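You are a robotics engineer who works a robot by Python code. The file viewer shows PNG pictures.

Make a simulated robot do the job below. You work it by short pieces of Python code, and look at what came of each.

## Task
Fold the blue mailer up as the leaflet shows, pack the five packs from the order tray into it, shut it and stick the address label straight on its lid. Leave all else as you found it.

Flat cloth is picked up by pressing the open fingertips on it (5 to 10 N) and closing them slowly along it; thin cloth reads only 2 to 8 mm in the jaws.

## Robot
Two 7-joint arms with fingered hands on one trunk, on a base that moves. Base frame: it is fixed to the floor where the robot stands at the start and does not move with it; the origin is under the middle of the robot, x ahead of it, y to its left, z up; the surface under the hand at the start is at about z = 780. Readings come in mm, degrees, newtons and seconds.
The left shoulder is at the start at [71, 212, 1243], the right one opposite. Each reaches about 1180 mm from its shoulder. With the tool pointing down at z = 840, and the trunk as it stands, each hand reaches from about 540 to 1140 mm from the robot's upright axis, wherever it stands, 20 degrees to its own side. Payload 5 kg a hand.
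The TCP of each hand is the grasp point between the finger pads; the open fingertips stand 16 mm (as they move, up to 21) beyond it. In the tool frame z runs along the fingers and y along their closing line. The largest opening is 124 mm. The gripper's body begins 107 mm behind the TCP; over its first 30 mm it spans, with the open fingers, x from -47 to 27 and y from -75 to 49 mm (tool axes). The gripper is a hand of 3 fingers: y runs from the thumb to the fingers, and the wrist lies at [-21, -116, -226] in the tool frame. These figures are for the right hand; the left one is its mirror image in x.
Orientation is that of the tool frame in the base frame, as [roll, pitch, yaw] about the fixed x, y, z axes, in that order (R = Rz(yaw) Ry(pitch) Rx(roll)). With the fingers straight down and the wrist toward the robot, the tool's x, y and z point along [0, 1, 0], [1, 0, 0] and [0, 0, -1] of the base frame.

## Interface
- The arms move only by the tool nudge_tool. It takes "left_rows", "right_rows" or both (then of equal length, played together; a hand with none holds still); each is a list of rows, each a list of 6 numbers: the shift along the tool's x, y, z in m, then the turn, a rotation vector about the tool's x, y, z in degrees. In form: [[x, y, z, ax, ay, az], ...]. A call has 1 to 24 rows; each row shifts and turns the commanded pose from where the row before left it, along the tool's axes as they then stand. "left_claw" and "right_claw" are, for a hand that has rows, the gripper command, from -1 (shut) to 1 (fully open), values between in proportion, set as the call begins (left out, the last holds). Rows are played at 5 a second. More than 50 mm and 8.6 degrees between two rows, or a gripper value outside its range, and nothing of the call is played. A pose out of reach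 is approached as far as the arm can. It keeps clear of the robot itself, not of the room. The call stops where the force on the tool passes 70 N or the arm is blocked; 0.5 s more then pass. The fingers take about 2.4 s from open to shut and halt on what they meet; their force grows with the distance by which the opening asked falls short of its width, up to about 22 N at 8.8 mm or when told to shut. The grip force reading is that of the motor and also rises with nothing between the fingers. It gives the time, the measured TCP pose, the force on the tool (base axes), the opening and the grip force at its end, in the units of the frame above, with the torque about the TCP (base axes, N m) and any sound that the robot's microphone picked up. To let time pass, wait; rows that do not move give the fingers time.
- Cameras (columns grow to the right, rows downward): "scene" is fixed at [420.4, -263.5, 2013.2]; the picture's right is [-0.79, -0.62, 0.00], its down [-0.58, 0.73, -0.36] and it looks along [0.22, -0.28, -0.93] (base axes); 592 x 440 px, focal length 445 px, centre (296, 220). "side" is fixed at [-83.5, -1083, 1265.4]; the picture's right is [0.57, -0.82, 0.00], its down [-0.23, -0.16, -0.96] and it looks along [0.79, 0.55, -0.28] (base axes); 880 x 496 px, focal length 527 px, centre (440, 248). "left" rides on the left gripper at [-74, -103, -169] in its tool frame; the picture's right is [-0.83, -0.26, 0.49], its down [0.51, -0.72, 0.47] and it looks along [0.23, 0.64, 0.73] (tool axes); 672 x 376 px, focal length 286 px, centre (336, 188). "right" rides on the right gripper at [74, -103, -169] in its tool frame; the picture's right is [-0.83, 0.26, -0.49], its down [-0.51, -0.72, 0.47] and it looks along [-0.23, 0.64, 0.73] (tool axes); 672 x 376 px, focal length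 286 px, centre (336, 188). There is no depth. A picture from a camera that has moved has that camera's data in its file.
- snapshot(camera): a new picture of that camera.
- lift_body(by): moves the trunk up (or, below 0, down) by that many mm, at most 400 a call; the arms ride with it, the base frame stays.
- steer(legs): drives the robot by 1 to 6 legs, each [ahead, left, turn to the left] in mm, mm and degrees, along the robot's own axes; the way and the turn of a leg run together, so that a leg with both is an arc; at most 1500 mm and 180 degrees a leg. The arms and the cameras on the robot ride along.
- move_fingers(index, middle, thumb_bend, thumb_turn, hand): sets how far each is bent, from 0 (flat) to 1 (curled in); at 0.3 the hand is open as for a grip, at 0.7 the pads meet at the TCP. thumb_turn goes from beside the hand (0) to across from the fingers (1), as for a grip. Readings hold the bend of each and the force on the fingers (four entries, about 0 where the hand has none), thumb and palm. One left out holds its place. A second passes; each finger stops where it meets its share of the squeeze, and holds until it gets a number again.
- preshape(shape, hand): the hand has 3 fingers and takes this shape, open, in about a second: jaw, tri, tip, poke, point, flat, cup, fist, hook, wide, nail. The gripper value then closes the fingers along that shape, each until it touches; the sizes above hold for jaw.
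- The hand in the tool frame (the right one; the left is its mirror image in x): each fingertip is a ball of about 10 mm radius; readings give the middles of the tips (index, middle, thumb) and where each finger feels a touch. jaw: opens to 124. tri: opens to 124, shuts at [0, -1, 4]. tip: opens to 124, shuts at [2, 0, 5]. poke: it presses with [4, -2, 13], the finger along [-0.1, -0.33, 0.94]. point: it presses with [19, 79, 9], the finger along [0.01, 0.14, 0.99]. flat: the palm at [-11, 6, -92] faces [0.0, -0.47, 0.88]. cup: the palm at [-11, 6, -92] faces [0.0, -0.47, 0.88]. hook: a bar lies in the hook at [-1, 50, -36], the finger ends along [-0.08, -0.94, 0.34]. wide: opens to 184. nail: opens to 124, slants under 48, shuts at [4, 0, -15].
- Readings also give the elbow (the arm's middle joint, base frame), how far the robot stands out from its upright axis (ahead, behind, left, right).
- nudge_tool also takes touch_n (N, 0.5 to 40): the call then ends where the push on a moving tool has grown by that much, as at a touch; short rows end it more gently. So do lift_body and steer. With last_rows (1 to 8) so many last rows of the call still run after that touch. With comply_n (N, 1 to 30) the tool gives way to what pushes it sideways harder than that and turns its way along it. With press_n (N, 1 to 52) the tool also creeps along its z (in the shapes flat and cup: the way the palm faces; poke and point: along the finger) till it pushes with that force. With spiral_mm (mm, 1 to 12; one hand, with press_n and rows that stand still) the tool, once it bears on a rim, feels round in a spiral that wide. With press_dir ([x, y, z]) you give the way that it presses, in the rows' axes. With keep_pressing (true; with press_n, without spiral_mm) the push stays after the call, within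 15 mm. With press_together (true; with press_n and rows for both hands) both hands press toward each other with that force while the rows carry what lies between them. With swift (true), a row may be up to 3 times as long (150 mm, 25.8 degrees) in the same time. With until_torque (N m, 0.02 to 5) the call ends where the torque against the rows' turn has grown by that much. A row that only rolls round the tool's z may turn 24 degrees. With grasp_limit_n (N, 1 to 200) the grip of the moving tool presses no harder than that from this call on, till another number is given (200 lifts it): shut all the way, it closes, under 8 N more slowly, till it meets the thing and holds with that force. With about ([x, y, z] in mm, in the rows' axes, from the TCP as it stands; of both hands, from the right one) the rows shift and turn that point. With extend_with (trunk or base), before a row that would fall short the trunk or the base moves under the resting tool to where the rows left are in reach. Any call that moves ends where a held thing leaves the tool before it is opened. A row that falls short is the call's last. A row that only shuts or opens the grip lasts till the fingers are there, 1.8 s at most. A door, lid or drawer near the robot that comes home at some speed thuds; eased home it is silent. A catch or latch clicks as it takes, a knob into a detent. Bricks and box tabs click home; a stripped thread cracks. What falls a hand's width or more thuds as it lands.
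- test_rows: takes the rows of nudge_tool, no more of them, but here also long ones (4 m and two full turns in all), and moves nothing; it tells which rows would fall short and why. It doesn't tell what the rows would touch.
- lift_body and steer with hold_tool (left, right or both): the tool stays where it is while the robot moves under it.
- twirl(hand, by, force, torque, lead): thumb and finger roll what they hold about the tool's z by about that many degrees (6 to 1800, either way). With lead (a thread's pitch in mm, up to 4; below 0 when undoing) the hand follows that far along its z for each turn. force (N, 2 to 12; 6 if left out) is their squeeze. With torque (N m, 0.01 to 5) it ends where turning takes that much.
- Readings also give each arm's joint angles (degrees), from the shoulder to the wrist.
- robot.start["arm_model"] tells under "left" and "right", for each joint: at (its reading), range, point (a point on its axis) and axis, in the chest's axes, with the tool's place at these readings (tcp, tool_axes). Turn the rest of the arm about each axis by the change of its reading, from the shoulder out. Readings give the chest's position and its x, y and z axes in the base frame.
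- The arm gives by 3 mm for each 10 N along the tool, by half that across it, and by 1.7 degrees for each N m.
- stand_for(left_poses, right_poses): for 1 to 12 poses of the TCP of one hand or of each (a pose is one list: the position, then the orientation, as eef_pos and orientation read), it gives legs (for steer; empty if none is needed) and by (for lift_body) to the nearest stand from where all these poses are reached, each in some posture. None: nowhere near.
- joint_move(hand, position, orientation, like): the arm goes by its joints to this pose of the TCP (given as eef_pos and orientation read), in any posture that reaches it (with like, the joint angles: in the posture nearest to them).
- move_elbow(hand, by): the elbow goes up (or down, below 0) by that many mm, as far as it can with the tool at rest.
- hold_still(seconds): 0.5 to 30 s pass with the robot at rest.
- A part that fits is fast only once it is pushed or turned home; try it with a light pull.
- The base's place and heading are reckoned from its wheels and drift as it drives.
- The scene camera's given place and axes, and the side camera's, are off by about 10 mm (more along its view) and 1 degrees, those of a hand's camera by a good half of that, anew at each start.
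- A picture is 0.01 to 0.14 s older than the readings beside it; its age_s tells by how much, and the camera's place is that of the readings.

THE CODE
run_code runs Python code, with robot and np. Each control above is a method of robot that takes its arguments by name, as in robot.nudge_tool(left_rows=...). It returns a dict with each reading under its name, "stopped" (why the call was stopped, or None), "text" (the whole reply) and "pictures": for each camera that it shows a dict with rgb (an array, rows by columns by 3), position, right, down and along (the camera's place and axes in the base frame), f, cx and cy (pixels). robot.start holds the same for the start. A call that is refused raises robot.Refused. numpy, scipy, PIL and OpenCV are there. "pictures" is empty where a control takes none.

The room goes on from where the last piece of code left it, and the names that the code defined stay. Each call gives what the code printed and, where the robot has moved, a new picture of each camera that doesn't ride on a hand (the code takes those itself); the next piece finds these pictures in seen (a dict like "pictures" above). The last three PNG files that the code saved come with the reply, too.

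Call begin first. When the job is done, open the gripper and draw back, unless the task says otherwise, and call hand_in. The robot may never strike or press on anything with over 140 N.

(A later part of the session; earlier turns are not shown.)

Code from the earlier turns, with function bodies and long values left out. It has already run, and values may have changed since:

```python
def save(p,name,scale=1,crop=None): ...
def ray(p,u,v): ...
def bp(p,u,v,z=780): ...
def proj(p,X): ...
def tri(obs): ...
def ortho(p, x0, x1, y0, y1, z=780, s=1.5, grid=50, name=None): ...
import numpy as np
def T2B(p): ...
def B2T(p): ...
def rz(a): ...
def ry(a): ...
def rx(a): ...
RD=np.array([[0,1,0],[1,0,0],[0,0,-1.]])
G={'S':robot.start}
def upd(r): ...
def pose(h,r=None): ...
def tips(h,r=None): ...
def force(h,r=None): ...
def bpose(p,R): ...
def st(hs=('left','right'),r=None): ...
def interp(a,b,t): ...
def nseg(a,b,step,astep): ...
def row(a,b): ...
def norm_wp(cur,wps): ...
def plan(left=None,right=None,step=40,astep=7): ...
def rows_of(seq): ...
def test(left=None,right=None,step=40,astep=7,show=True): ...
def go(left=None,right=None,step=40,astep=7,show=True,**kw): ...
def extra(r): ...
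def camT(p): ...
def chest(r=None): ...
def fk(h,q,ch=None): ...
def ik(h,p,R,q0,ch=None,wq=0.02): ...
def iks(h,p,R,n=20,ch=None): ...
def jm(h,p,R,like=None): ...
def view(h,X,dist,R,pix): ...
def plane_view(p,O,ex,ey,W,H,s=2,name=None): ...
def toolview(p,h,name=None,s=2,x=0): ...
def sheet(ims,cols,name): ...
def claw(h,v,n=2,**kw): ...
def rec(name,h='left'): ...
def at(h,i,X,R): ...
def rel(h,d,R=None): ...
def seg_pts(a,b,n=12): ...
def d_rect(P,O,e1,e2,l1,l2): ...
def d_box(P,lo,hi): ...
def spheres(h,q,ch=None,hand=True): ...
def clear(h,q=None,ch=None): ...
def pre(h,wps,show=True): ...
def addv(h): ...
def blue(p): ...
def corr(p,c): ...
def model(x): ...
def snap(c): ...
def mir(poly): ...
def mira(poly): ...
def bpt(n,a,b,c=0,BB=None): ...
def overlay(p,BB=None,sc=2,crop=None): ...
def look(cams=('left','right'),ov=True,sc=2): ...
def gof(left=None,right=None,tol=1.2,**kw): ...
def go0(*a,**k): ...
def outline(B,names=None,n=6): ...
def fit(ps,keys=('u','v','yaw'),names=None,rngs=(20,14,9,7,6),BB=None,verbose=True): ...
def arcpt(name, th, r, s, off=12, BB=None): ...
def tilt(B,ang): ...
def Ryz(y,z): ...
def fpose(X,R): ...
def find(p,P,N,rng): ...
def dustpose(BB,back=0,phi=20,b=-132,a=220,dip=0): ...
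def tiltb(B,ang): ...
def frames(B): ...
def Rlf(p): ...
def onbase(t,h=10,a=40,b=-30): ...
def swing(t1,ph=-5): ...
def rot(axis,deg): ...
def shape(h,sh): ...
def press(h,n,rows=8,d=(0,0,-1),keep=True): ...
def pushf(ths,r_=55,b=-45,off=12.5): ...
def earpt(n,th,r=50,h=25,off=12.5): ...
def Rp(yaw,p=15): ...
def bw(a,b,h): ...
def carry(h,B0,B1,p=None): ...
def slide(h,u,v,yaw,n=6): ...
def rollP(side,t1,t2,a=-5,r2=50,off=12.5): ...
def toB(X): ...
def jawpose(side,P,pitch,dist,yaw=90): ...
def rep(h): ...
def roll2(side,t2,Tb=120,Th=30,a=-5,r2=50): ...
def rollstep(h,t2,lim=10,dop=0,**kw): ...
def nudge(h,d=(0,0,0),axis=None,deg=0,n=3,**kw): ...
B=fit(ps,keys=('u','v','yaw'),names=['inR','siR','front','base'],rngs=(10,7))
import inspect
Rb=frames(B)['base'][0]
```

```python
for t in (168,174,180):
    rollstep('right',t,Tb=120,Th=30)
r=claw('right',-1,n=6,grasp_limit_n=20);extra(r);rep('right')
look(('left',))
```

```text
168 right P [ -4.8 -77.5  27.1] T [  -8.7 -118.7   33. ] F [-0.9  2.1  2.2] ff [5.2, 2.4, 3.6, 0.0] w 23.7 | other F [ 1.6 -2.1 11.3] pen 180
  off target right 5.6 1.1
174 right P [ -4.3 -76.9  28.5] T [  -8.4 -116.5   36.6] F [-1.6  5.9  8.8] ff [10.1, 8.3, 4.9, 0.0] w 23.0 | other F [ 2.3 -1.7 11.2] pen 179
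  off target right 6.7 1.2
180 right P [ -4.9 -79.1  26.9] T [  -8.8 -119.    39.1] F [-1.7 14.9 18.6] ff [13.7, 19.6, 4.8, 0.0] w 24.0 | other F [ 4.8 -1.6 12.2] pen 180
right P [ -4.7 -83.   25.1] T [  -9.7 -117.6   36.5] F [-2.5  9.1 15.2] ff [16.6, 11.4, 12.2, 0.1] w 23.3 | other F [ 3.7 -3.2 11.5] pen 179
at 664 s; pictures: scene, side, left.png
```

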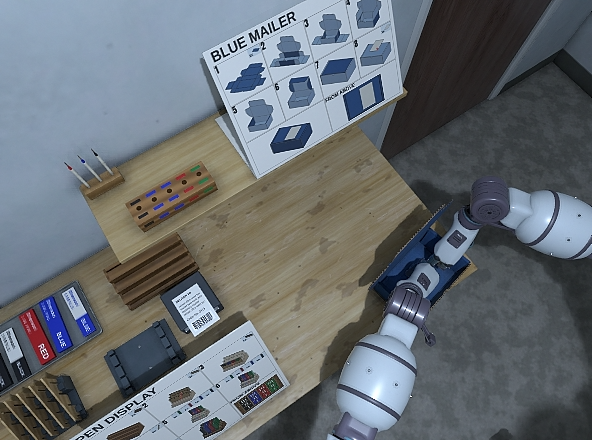

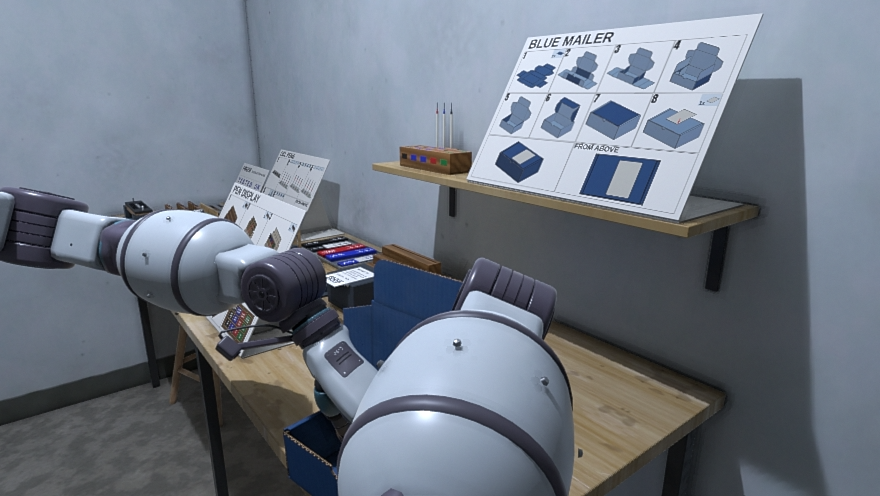

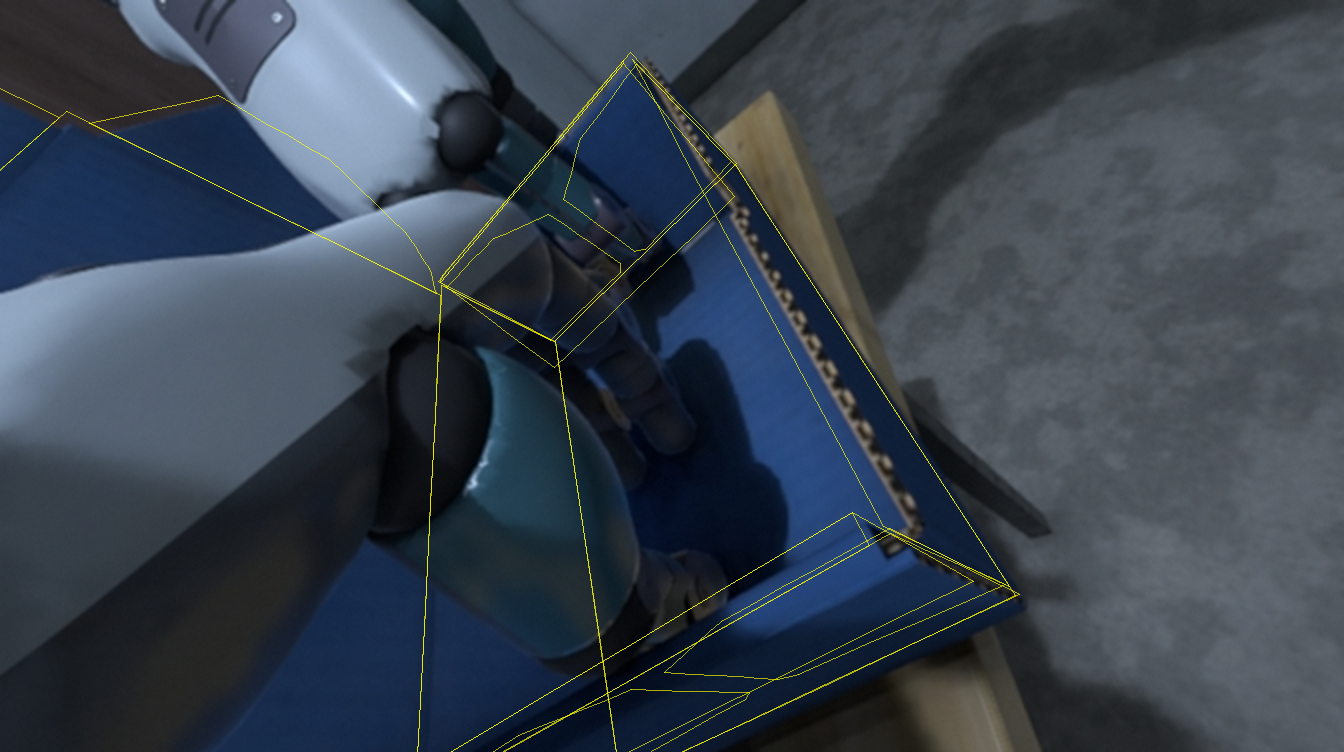

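```python
def relax(h,target=(0,0,0),it=4,gain=(0.15,0.15,0.25),mx=4):
    Rb=frames(B)['base'][0]
    for i in range(it):
        upd(robot.hold_still(seconds=0.5));F=Rb.T@force(h)-np.array(target)
        if np.abs(F).max()<1.5: break
        d=np.clip(F*np.array(gain),-mx,mx)
        nudge(h,Rb@d,n=2)
    rep(h)
relax('right')
st('right')
```

```text
right P [ -6.5 -91.4  28.2] T [  -8.6 -116.5   37.3] F [2.2 0.2 3.5] ff [10.4, 3.8, 14.0, 0.0] w 12.6 | other F [ 0.2 -1.7 11.9] pen 180
R p [ 541.1 -684.5  817.7] y [-0.18, 0.95, -0.27] z [0.04, -0.27, -0.96] F [2.1 0.6 3.5] w 12.6 g 19.7 ff [10.4, 3.8, 0.0, 0.0, 14.0, 0.0] elb [ 204. -970. 1022.] q [80, 37, -54, 85, 80, -88, -62]
at 671 s; pictures: scene, side
```

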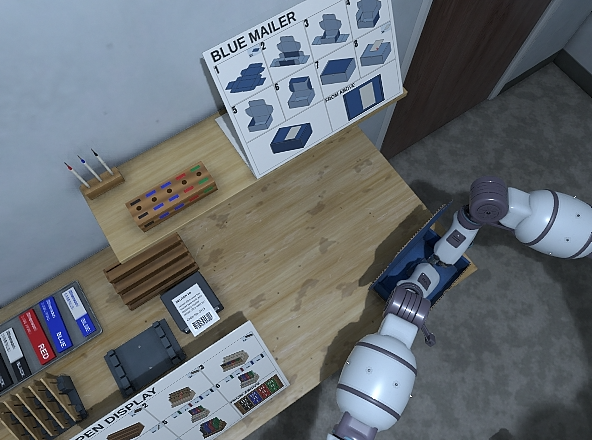

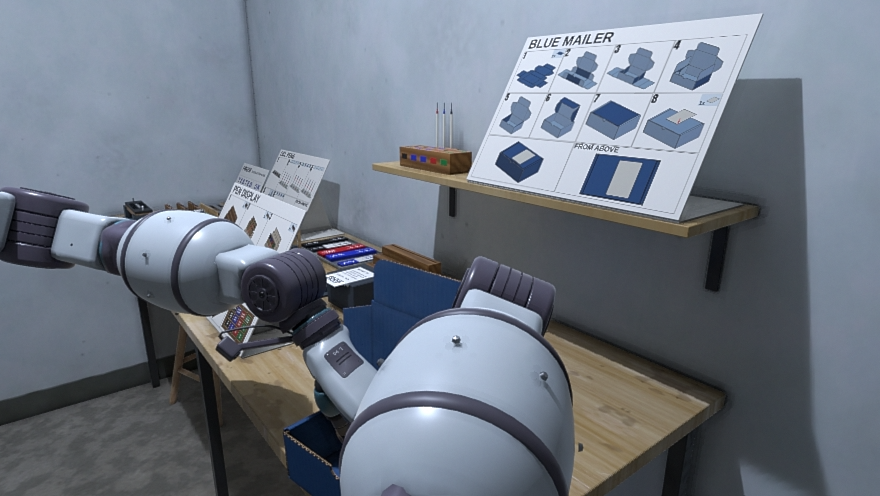

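```python
Rb=frames(B)['base'][0]
nudge('right',(0,0,0),axis=Rb[:,0],deg=4,n=4);rep('right')
relax('right',it=2)
nudge('right',(0,0,-2),n=2);rep('right')
nudge('right',(0,0,-1.5),n=2);rep('right')
```

```text
right P [ -4.5 -91.2  28.8] T [  -8.5 -115.8   35.9] F [-1.1  0.3  2.1] ff [11.1, 4.1, 14.9, 0.1] w 10.2 | other F [ 0.8 -2.  11.5] pen 181
right P [ -4.7 -90.8  28.9] T [  -8.4 -115.6   36. ] F [ 1.   2.  -0.3] ff [11.3, 4.7, 15.3, 0.0] w 10.5 | other F [-0.5 -3.1 11.6] pen 180
right P [ -4.7 -90.7  28.6] T [  -8.4 -115.5   35.7] F [2.  1.7 4.6] ff [11.9, 4.8, 15.7, 0.0] w 10.5 | other F [ 0.6 -2.2 12.3] pen 180
right P [ -4.6 -91.3  29. ] T [  -9.6 -115.1   35.8] F [0.2 1.7 6.6] ff [12.1, 5.0, 16.1, 0.1] w 10.6 | other F [-0.3 -3.5 11.9] pen 180
at 677 s; pictures: scene, side
```

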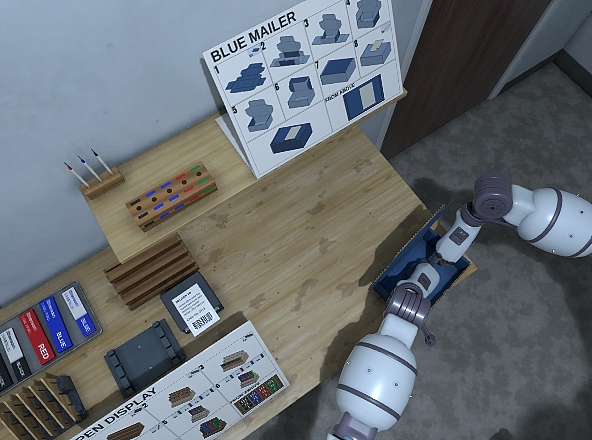

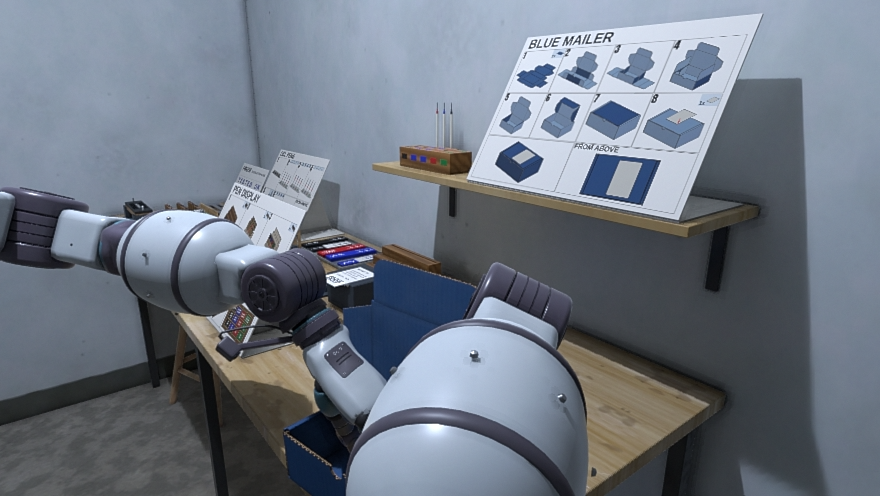

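```python
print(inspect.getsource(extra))
nudge('right',(0,0,0),axis=Rb[:,0],deg=-4,n=4);rep('right')
nudge('right',(0,0,0),axis=Rb[:,0],deg=-3,n=3);rep('right')
look(('left',),ov=False,sc=2)
```

```text
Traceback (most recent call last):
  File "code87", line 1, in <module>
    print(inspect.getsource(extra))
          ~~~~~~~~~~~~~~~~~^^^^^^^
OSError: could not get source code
at 677 s; pictures: none, as the robot has not moved
```

```python
r=nudge('right',(0,0,0),axis=Rb[:,0],deg=-4,n=4);print(r['text'][-600:]);rep('right')
nudge('right',(0,0,0),axis=Rb[:,0],deg=-3,n=3);rep('right')
look(('left',),ov=False,sc=2)
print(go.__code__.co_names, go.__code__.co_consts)
```

```text
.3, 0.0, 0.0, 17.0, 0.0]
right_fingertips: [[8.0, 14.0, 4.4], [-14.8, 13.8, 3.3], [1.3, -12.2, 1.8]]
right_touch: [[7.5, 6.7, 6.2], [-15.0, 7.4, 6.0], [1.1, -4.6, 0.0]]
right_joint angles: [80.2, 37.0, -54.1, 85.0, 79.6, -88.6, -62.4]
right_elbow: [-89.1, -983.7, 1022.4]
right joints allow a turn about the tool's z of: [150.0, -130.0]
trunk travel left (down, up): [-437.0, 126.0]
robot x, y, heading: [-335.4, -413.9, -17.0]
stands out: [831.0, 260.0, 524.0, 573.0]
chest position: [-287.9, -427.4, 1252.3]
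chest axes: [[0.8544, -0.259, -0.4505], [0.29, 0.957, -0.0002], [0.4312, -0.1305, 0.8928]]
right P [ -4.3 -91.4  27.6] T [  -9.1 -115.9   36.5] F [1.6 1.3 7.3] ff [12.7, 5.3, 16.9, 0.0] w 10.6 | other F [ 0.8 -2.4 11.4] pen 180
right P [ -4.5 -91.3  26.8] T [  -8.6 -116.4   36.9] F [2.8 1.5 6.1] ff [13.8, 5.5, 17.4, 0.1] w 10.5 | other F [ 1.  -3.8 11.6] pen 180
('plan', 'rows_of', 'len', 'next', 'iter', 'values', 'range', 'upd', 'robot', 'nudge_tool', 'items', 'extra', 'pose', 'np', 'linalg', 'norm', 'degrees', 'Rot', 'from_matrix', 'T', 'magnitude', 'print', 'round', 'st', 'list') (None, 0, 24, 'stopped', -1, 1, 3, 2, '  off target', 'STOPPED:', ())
at 680 s; pictures: scene, side, left.png
```

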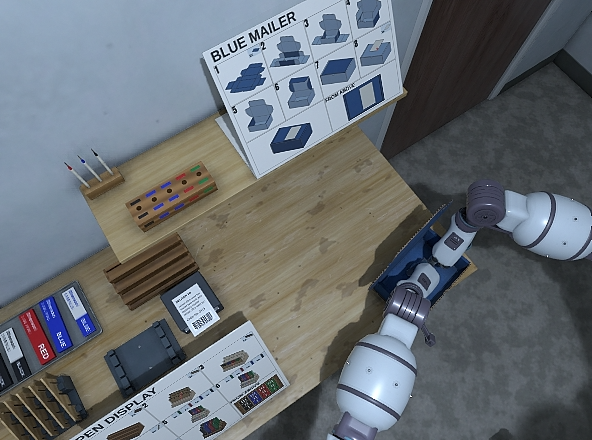

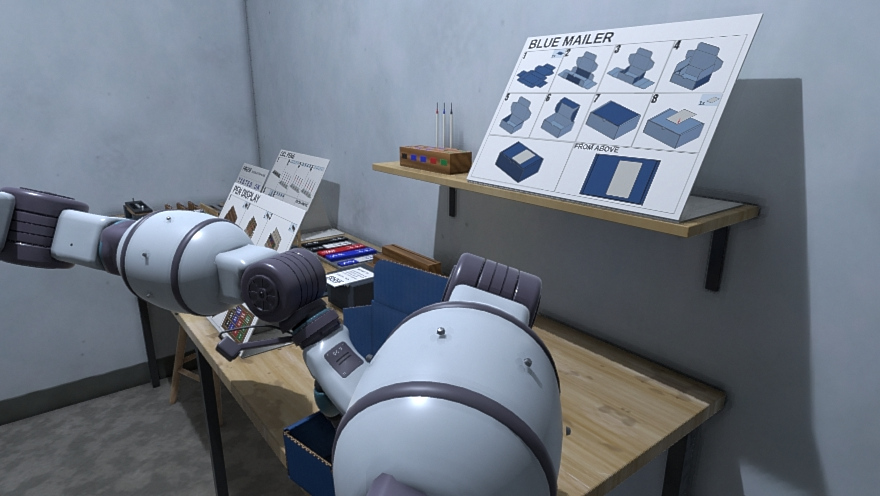

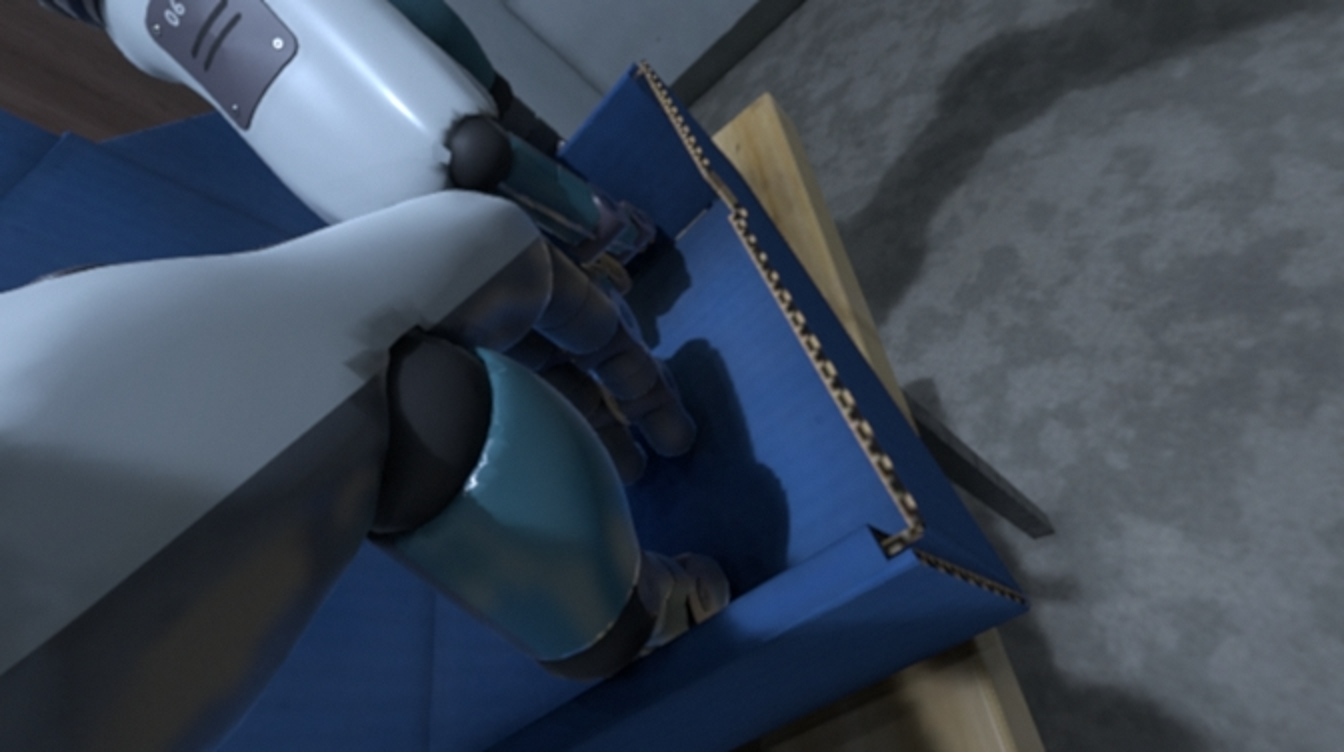

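```python
nudge('right',(0,0,-2),n=2);rep('right')
nudge('right',(0,0,3),n=2);rep('right')
r=claw('right',16/62-1,n=4);extra(r);rep('right')
r=claw('right',24/62-1,n=4);extra(r);rep('right')
p=snap('left');overlay(p,False,4,(250,20,450,200)).save('left.png')
```

```text
right P [ -5.6 -90.1  27.1] T [  -9.6 -115.2   37.2] F [1.5 2.8 9.6] ff [13.8, 5.6, 16.9, 0.1] w 11.0 | other F [ 1.6 -2.2 12. ] pen 181
right P [ -6.1 -90.8  27.6] T [  -9.5 -115.2   37.7] F [3.2 2.4 4.2] ff [13.8, 5.0, 16.6, 0.0] w 9.9 | other F [-0.3 -2.4 12.3] pen 181
   >> heard: click, click
right P [ -6.2 -88.1  26.1] T [ -11.4 -118.3   37.5] F [-0.6 -1.   0.6] ff [0.3, 0.0, 0.0, 0.0] w 15.1 | other F [-0.1 -1.4 11.6] pen 180
right P [ -6.1 -83.1  23.9] T [ -10.4 -125.4   39.2] F [-3.4 -3.6  0.3] ff [0.0, 0.0, 0.0, 0.0] w 24.3 | other F [ 1.8 -0.  12.5] pen 179
at 687 s; pictures: scene, side, left.png
```

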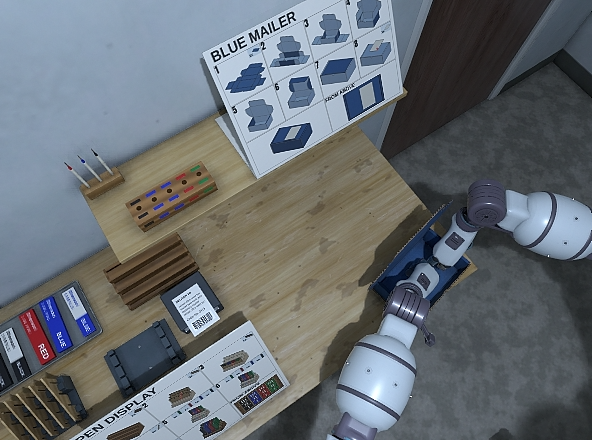

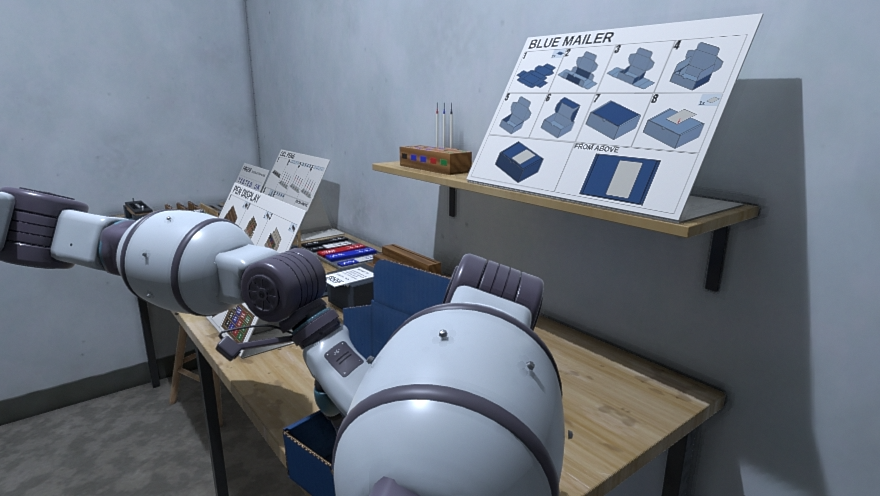

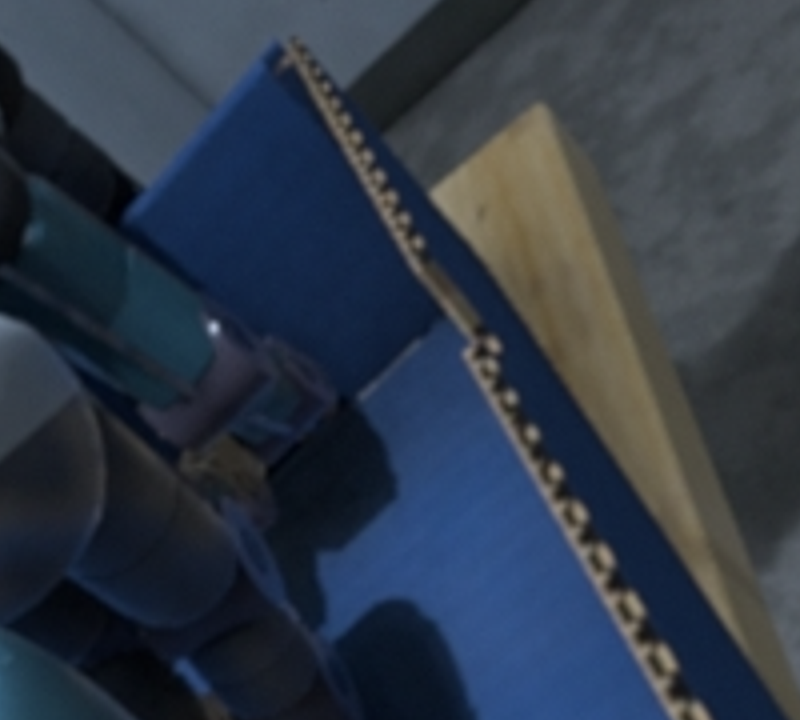

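```python
B['riR']=B['inR']=90
R=Rp(90,0)
go(right=[(bw(-5,-103.5,45),R)],step=6,astep=3,grasp_limit_n=200)
rep('right')
p,Rl=pose('left')
go(left=[(p+[0,0,15],Rl)],step=5)
rep('left')
go(left=[(p+[0,0,120],Rl)],step=15)
look(('left','right'))
```

```text
off target right 3.6 0.9
R p [ 547.  -683.7  824.2] y [-0.18, 0.98, -0.02] z [-0.0, -0.02, -1.0] F [0.2 0.5 0.1] w 23.9 g 0.1 ff [0.0, 0.0, 0.1, 0.1, 0.1, 0.0] elb [ 187. -974. 1006.] q [76, 38, -47, 81, 91, -86, -70]
right P [  0.9 -82.9  37.1] T [  -3.6 -127.    38.7] F [ 0.4  0.7 -0.3] ff [0.1, 0.0, 0.0, 0.1] w 23.9 | other F [ 0.4 -1.5 12.8] pen 179
  off target left 7.1 0.5
L p [ 535.8 -538.2  808. ] y [0.18, -0.98, 0.02] z [0.23, 0.02, -0.97] F [-0.9  0.3  0.1] w 39.4 g 0.0 ff [0.0, 0.1, 0.0, 0.0, 0.1, 0.0] elb [ 248.  -52. 1062.] q [91, 33, -80, 96, 69, -48, -22]
left P [16.9 11.1 21.9] T [15.5 70.3 22.2] F [-0.6 -0.2  0.1] ff [0.0, 0.1, 0.0, 0.0] w 39.4 | other F [ 0.4 -0.4  0.2] pen 182
L p [ 535.4 -538.4  919.1] y [0.18, -0.98, 0.03] z [0.22, 0.02, -0.97] F [-0.5  0.4  0.6] w 39.4 g 0.1 ff [0.0, 0.1, 0.0, 0.0, 0.0, 0.1] elb [ 264.  -41. 1109.] q [97, 34, -76, 101, 74, -55, -19]
at 694 s; pictures: scene, side, left.png, right.png
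```

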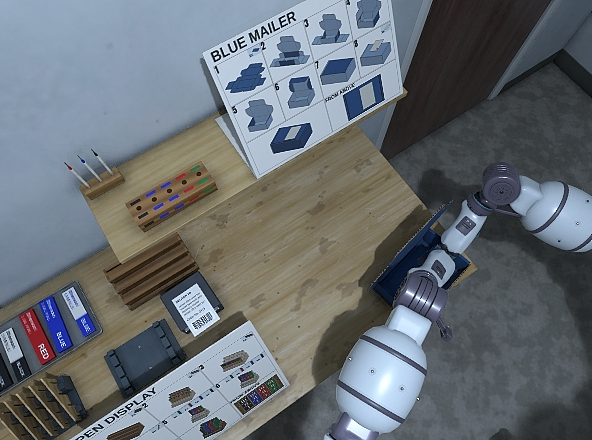

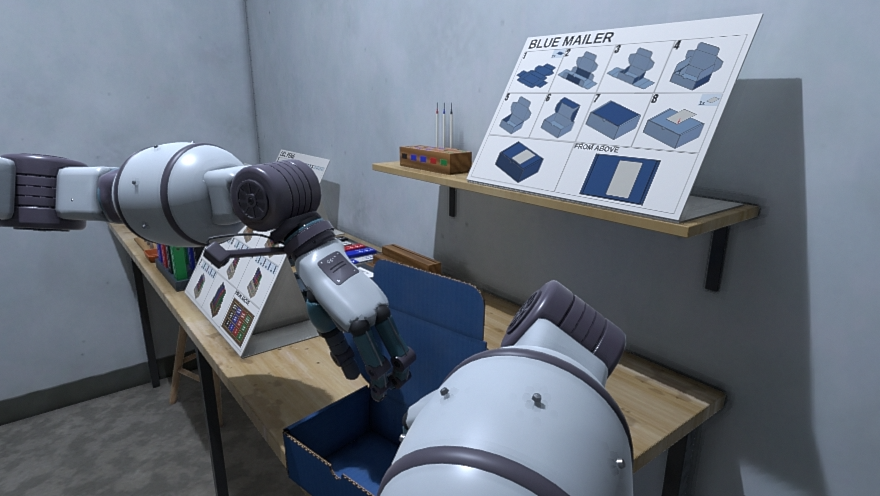

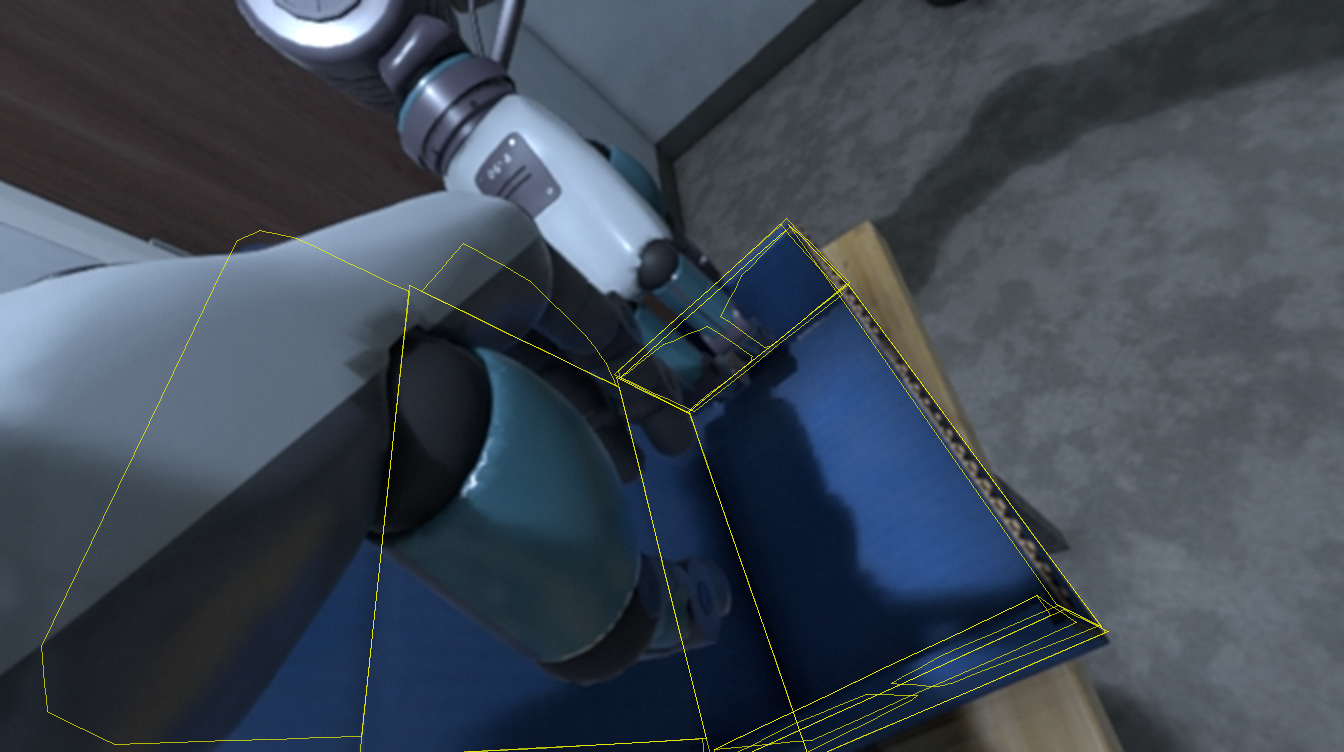

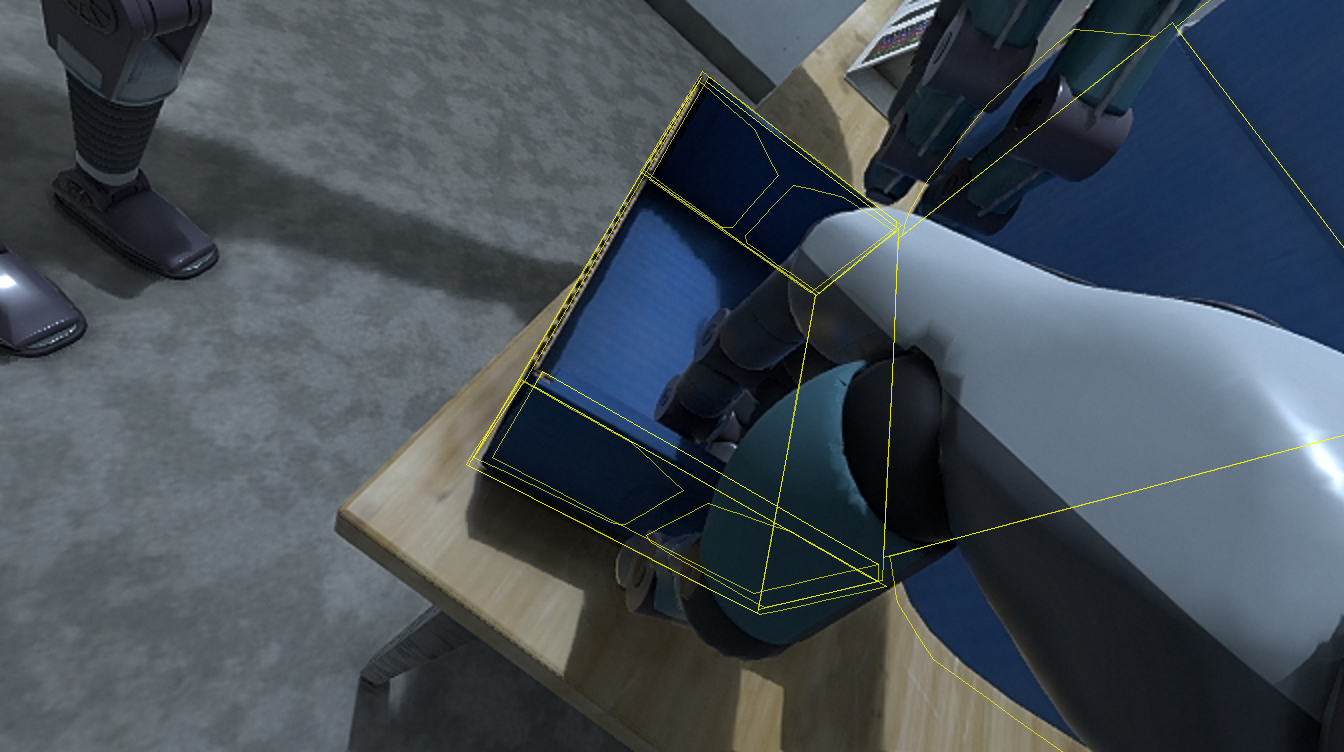

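```python
p,Rl=pose('left')
wl=[(np.array([440,-440,980.]),Rl),(np.array([380,-300,1000.]),rz(-40)@RD)]
print(pre('left',wl));test(left=wl)
go(left=wl,step=25,astep=6)
go(right=[(bw(-5,-103.5,45),Rp(90,0))],step=4)
r=claw('right',-1,n=5,grasp_limit_n=8);extra(r);rep('right')
```

```text
pre left {'pen': 224, 'shelf': 359, 'leaf': 369, 'table': 227} ikerr 0.0 q [ 95.  70. -68. 132.  71. -61.  24.]
({'pen': 224, 'shelf': 359, 'leaf': 369, 'table': 227}, np.float64(0.0015306144195610177))
every row is in reach
left fingertips at the last pose, as now bent (base frame): [[285.0, -427.0, 995.0], [306.0, -414.0, 995.0], [261.0, -372.0, 996.0]]
L p [ 381.1 -299.   999.3] y [0.77, -0.64, 0.0] z [0.0, -0.0, -1.0] F [-0.6  0.   0.1] w 39.4 g 0.0 ff [0.0, 0.0, 0.0, 0.0, 0.1, 0.1] elb [  56.  158. 1182.] q [96, 70, -68, 132, 72, -61, 23]
R p [ 546.  -681.3  827.7] y [-0.18, 0.98, 0.0] z [-0.0, 0.0, -1.0] F [-0.5 -0.8  0.4] w 23.9 g 0.0 ff [0.0, 0.0, 0.1, 0.1, 0.1, 0.0] elb [ 186. -979. 1005.] q [76, 38, -46, 81, 92, -86, -70]
right P [  0.4 -91.1  41. ] T [  -3.9 -116.5   42.2] F [-0.3 -0.3  0.2] ff [6.1, 1.8, 7.8, 0.0] w 3.8 | other F [ 0.9 -0.6 -0.6] pen 277
at 700 s; pictures: scene, side
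```

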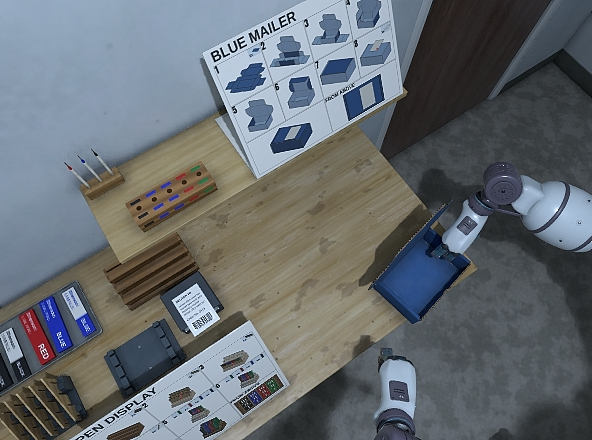

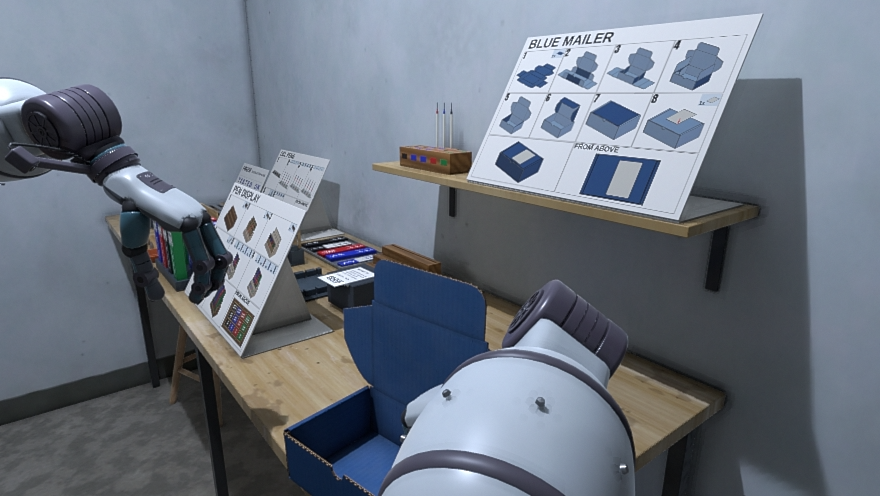

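```python
B1=dict(B);B1.update(u=590,v=-460,yaw=0)
w=carry('right',B,B1);w=(w[0]+[0,0,0.5],w[1])
print(pre('right',[w]));test(right=[w])
go(right=[w],step=8,astep=2)
B.update(u=590,v=-460,yaw=0)
r=claw('right',30/62-1,n=4,grasp_limit_n=200);extra(r)
p,R=pose('right')
go(right=[(p+[0,0,20],R),(p+[-10,0,100],R)],step=12)
look(('left','right'))
```

```text
pre right {'pen': 397, 'shelf': 214, 'leaf': 226, 'table': 123} ikerr 0.0 q [ 79.  28. -49.  78.  83. -79. -55.]
({'pen': 397, 'shelf': 214, 'leaf': 226, 'table': 123}, np.float64(0.0005238614919527376))
every row is in reach
right fingertips at the last pose, as now bent (base frame): [[389.0, -698.0, 823.0], [412.0, -704.0, 823.0], [389.0, -724.0, 824.0]]
R p [ 584.4 -562.4  828.8] y [-0.0, 1.0, 0.0] z [-0.01, 0.0, -1.0] F [-0.3  0.4 -0.7] w 5.0 g 7.7 ff [5.6, 2.5, 0.0, 0.0, 7.9, 0.1] elb [ 230. -905.  999.] q [79, 28, -49, 78, 84, -79, -56]
  off target right 3.1 0.0
R p [ 573.4 -564.7  926.5] y [-0.0, 1.0, 0.0] z [-0.0, 0.0, -1.0] F [ 0.5  0.6 -0.6] w 27.1 g 0.0 ff [0.0, 0.0, 0.1, 0.0, 0.0, 0.0] elb [ 243. -920. 1026.] q [84, 30, -47, 84, 86, -85, -48]
at 708 s; pictures: scene, side, left.png, right.png
```

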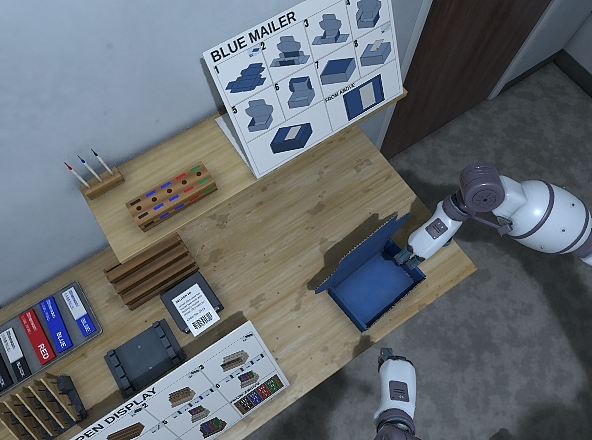

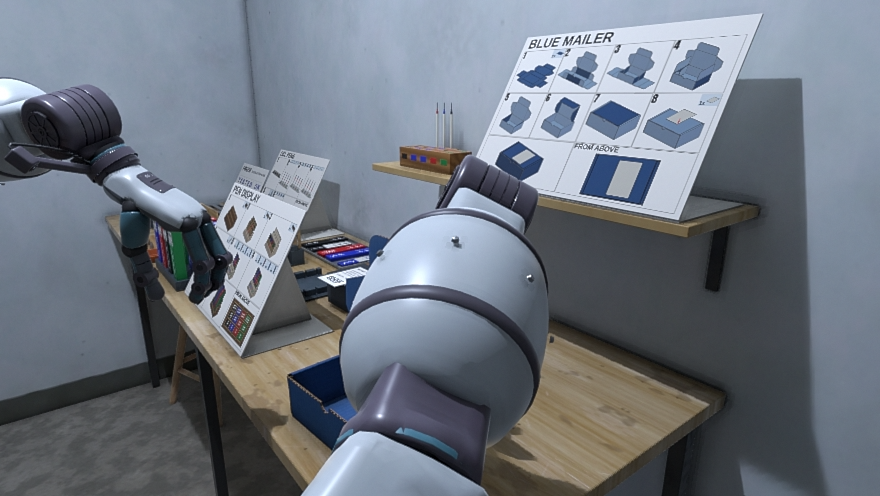

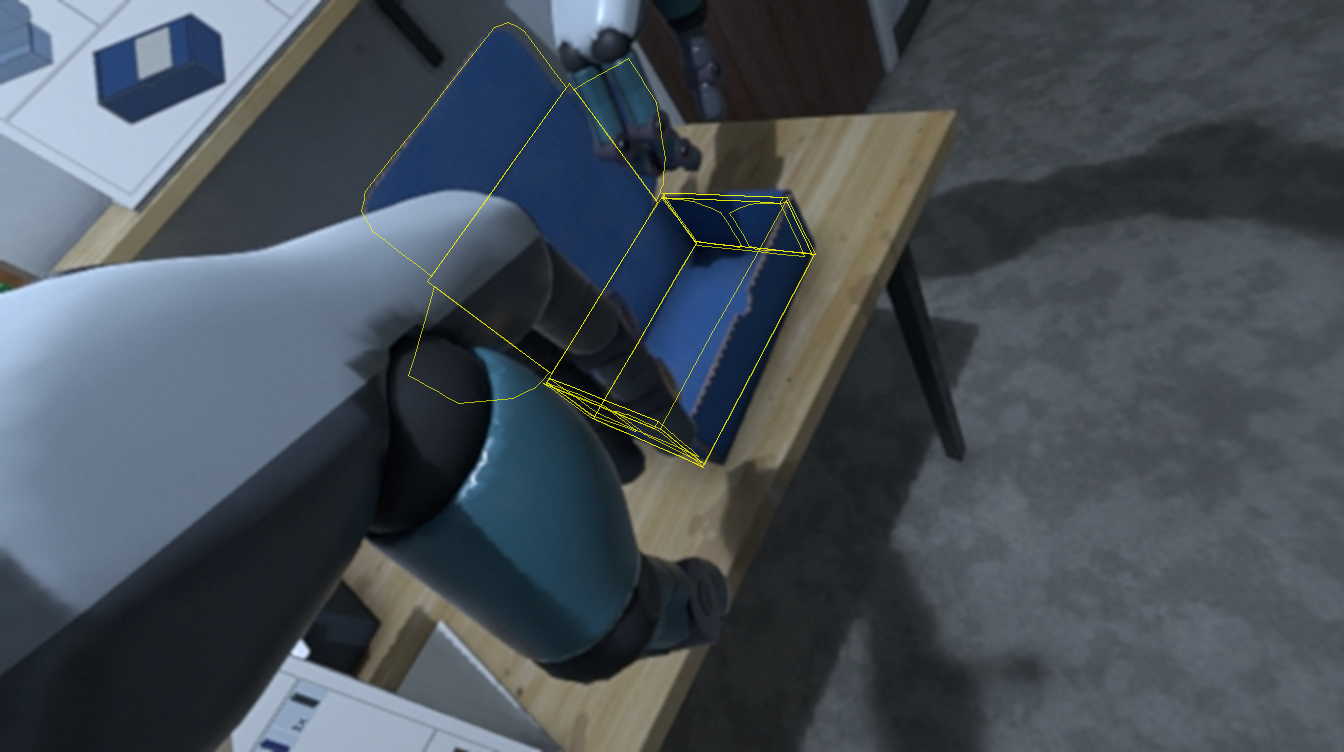

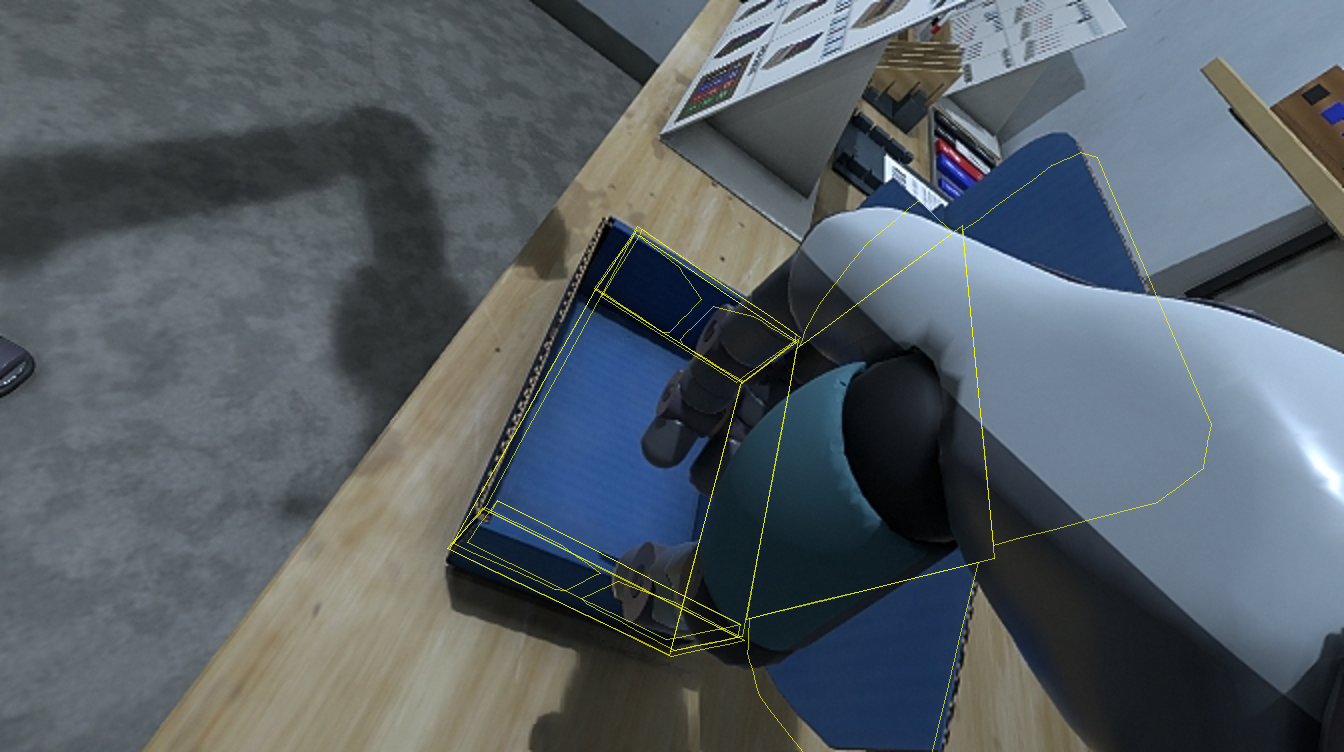

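```python
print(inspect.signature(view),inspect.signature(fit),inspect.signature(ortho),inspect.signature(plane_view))
wr=[(np.array([500,-600,960.]),Rp(80,0)),(np.array([430,-640,980.]),Rp(50,0))]
print(pre('right',wr));test(right=wr)
go(right=wr,step=25,astep=6)
ps=[snap(c) for c in ('left','right','scene','side')]
G['wood']=True
B['u']-=6;B['yaw']=3
look(('left','right'))
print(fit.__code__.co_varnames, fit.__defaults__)
```

```text
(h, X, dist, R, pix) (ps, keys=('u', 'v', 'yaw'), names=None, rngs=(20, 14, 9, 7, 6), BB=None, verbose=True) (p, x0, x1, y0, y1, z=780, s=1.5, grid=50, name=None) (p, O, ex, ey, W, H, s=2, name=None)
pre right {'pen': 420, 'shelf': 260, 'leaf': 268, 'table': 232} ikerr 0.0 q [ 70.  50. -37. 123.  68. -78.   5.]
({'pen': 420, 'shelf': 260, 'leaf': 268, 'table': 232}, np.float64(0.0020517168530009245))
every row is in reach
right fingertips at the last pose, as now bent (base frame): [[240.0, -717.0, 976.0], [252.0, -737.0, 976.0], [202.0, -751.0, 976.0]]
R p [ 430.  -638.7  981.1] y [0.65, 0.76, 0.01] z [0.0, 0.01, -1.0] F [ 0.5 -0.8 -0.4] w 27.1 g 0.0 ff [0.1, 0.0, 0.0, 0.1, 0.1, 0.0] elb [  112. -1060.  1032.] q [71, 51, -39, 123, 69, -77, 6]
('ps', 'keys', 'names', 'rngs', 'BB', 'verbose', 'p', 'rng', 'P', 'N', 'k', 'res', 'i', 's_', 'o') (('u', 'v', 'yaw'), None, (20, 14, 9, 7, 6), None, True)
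at 711 s; pictures: scene, side, left.png, right.png
```

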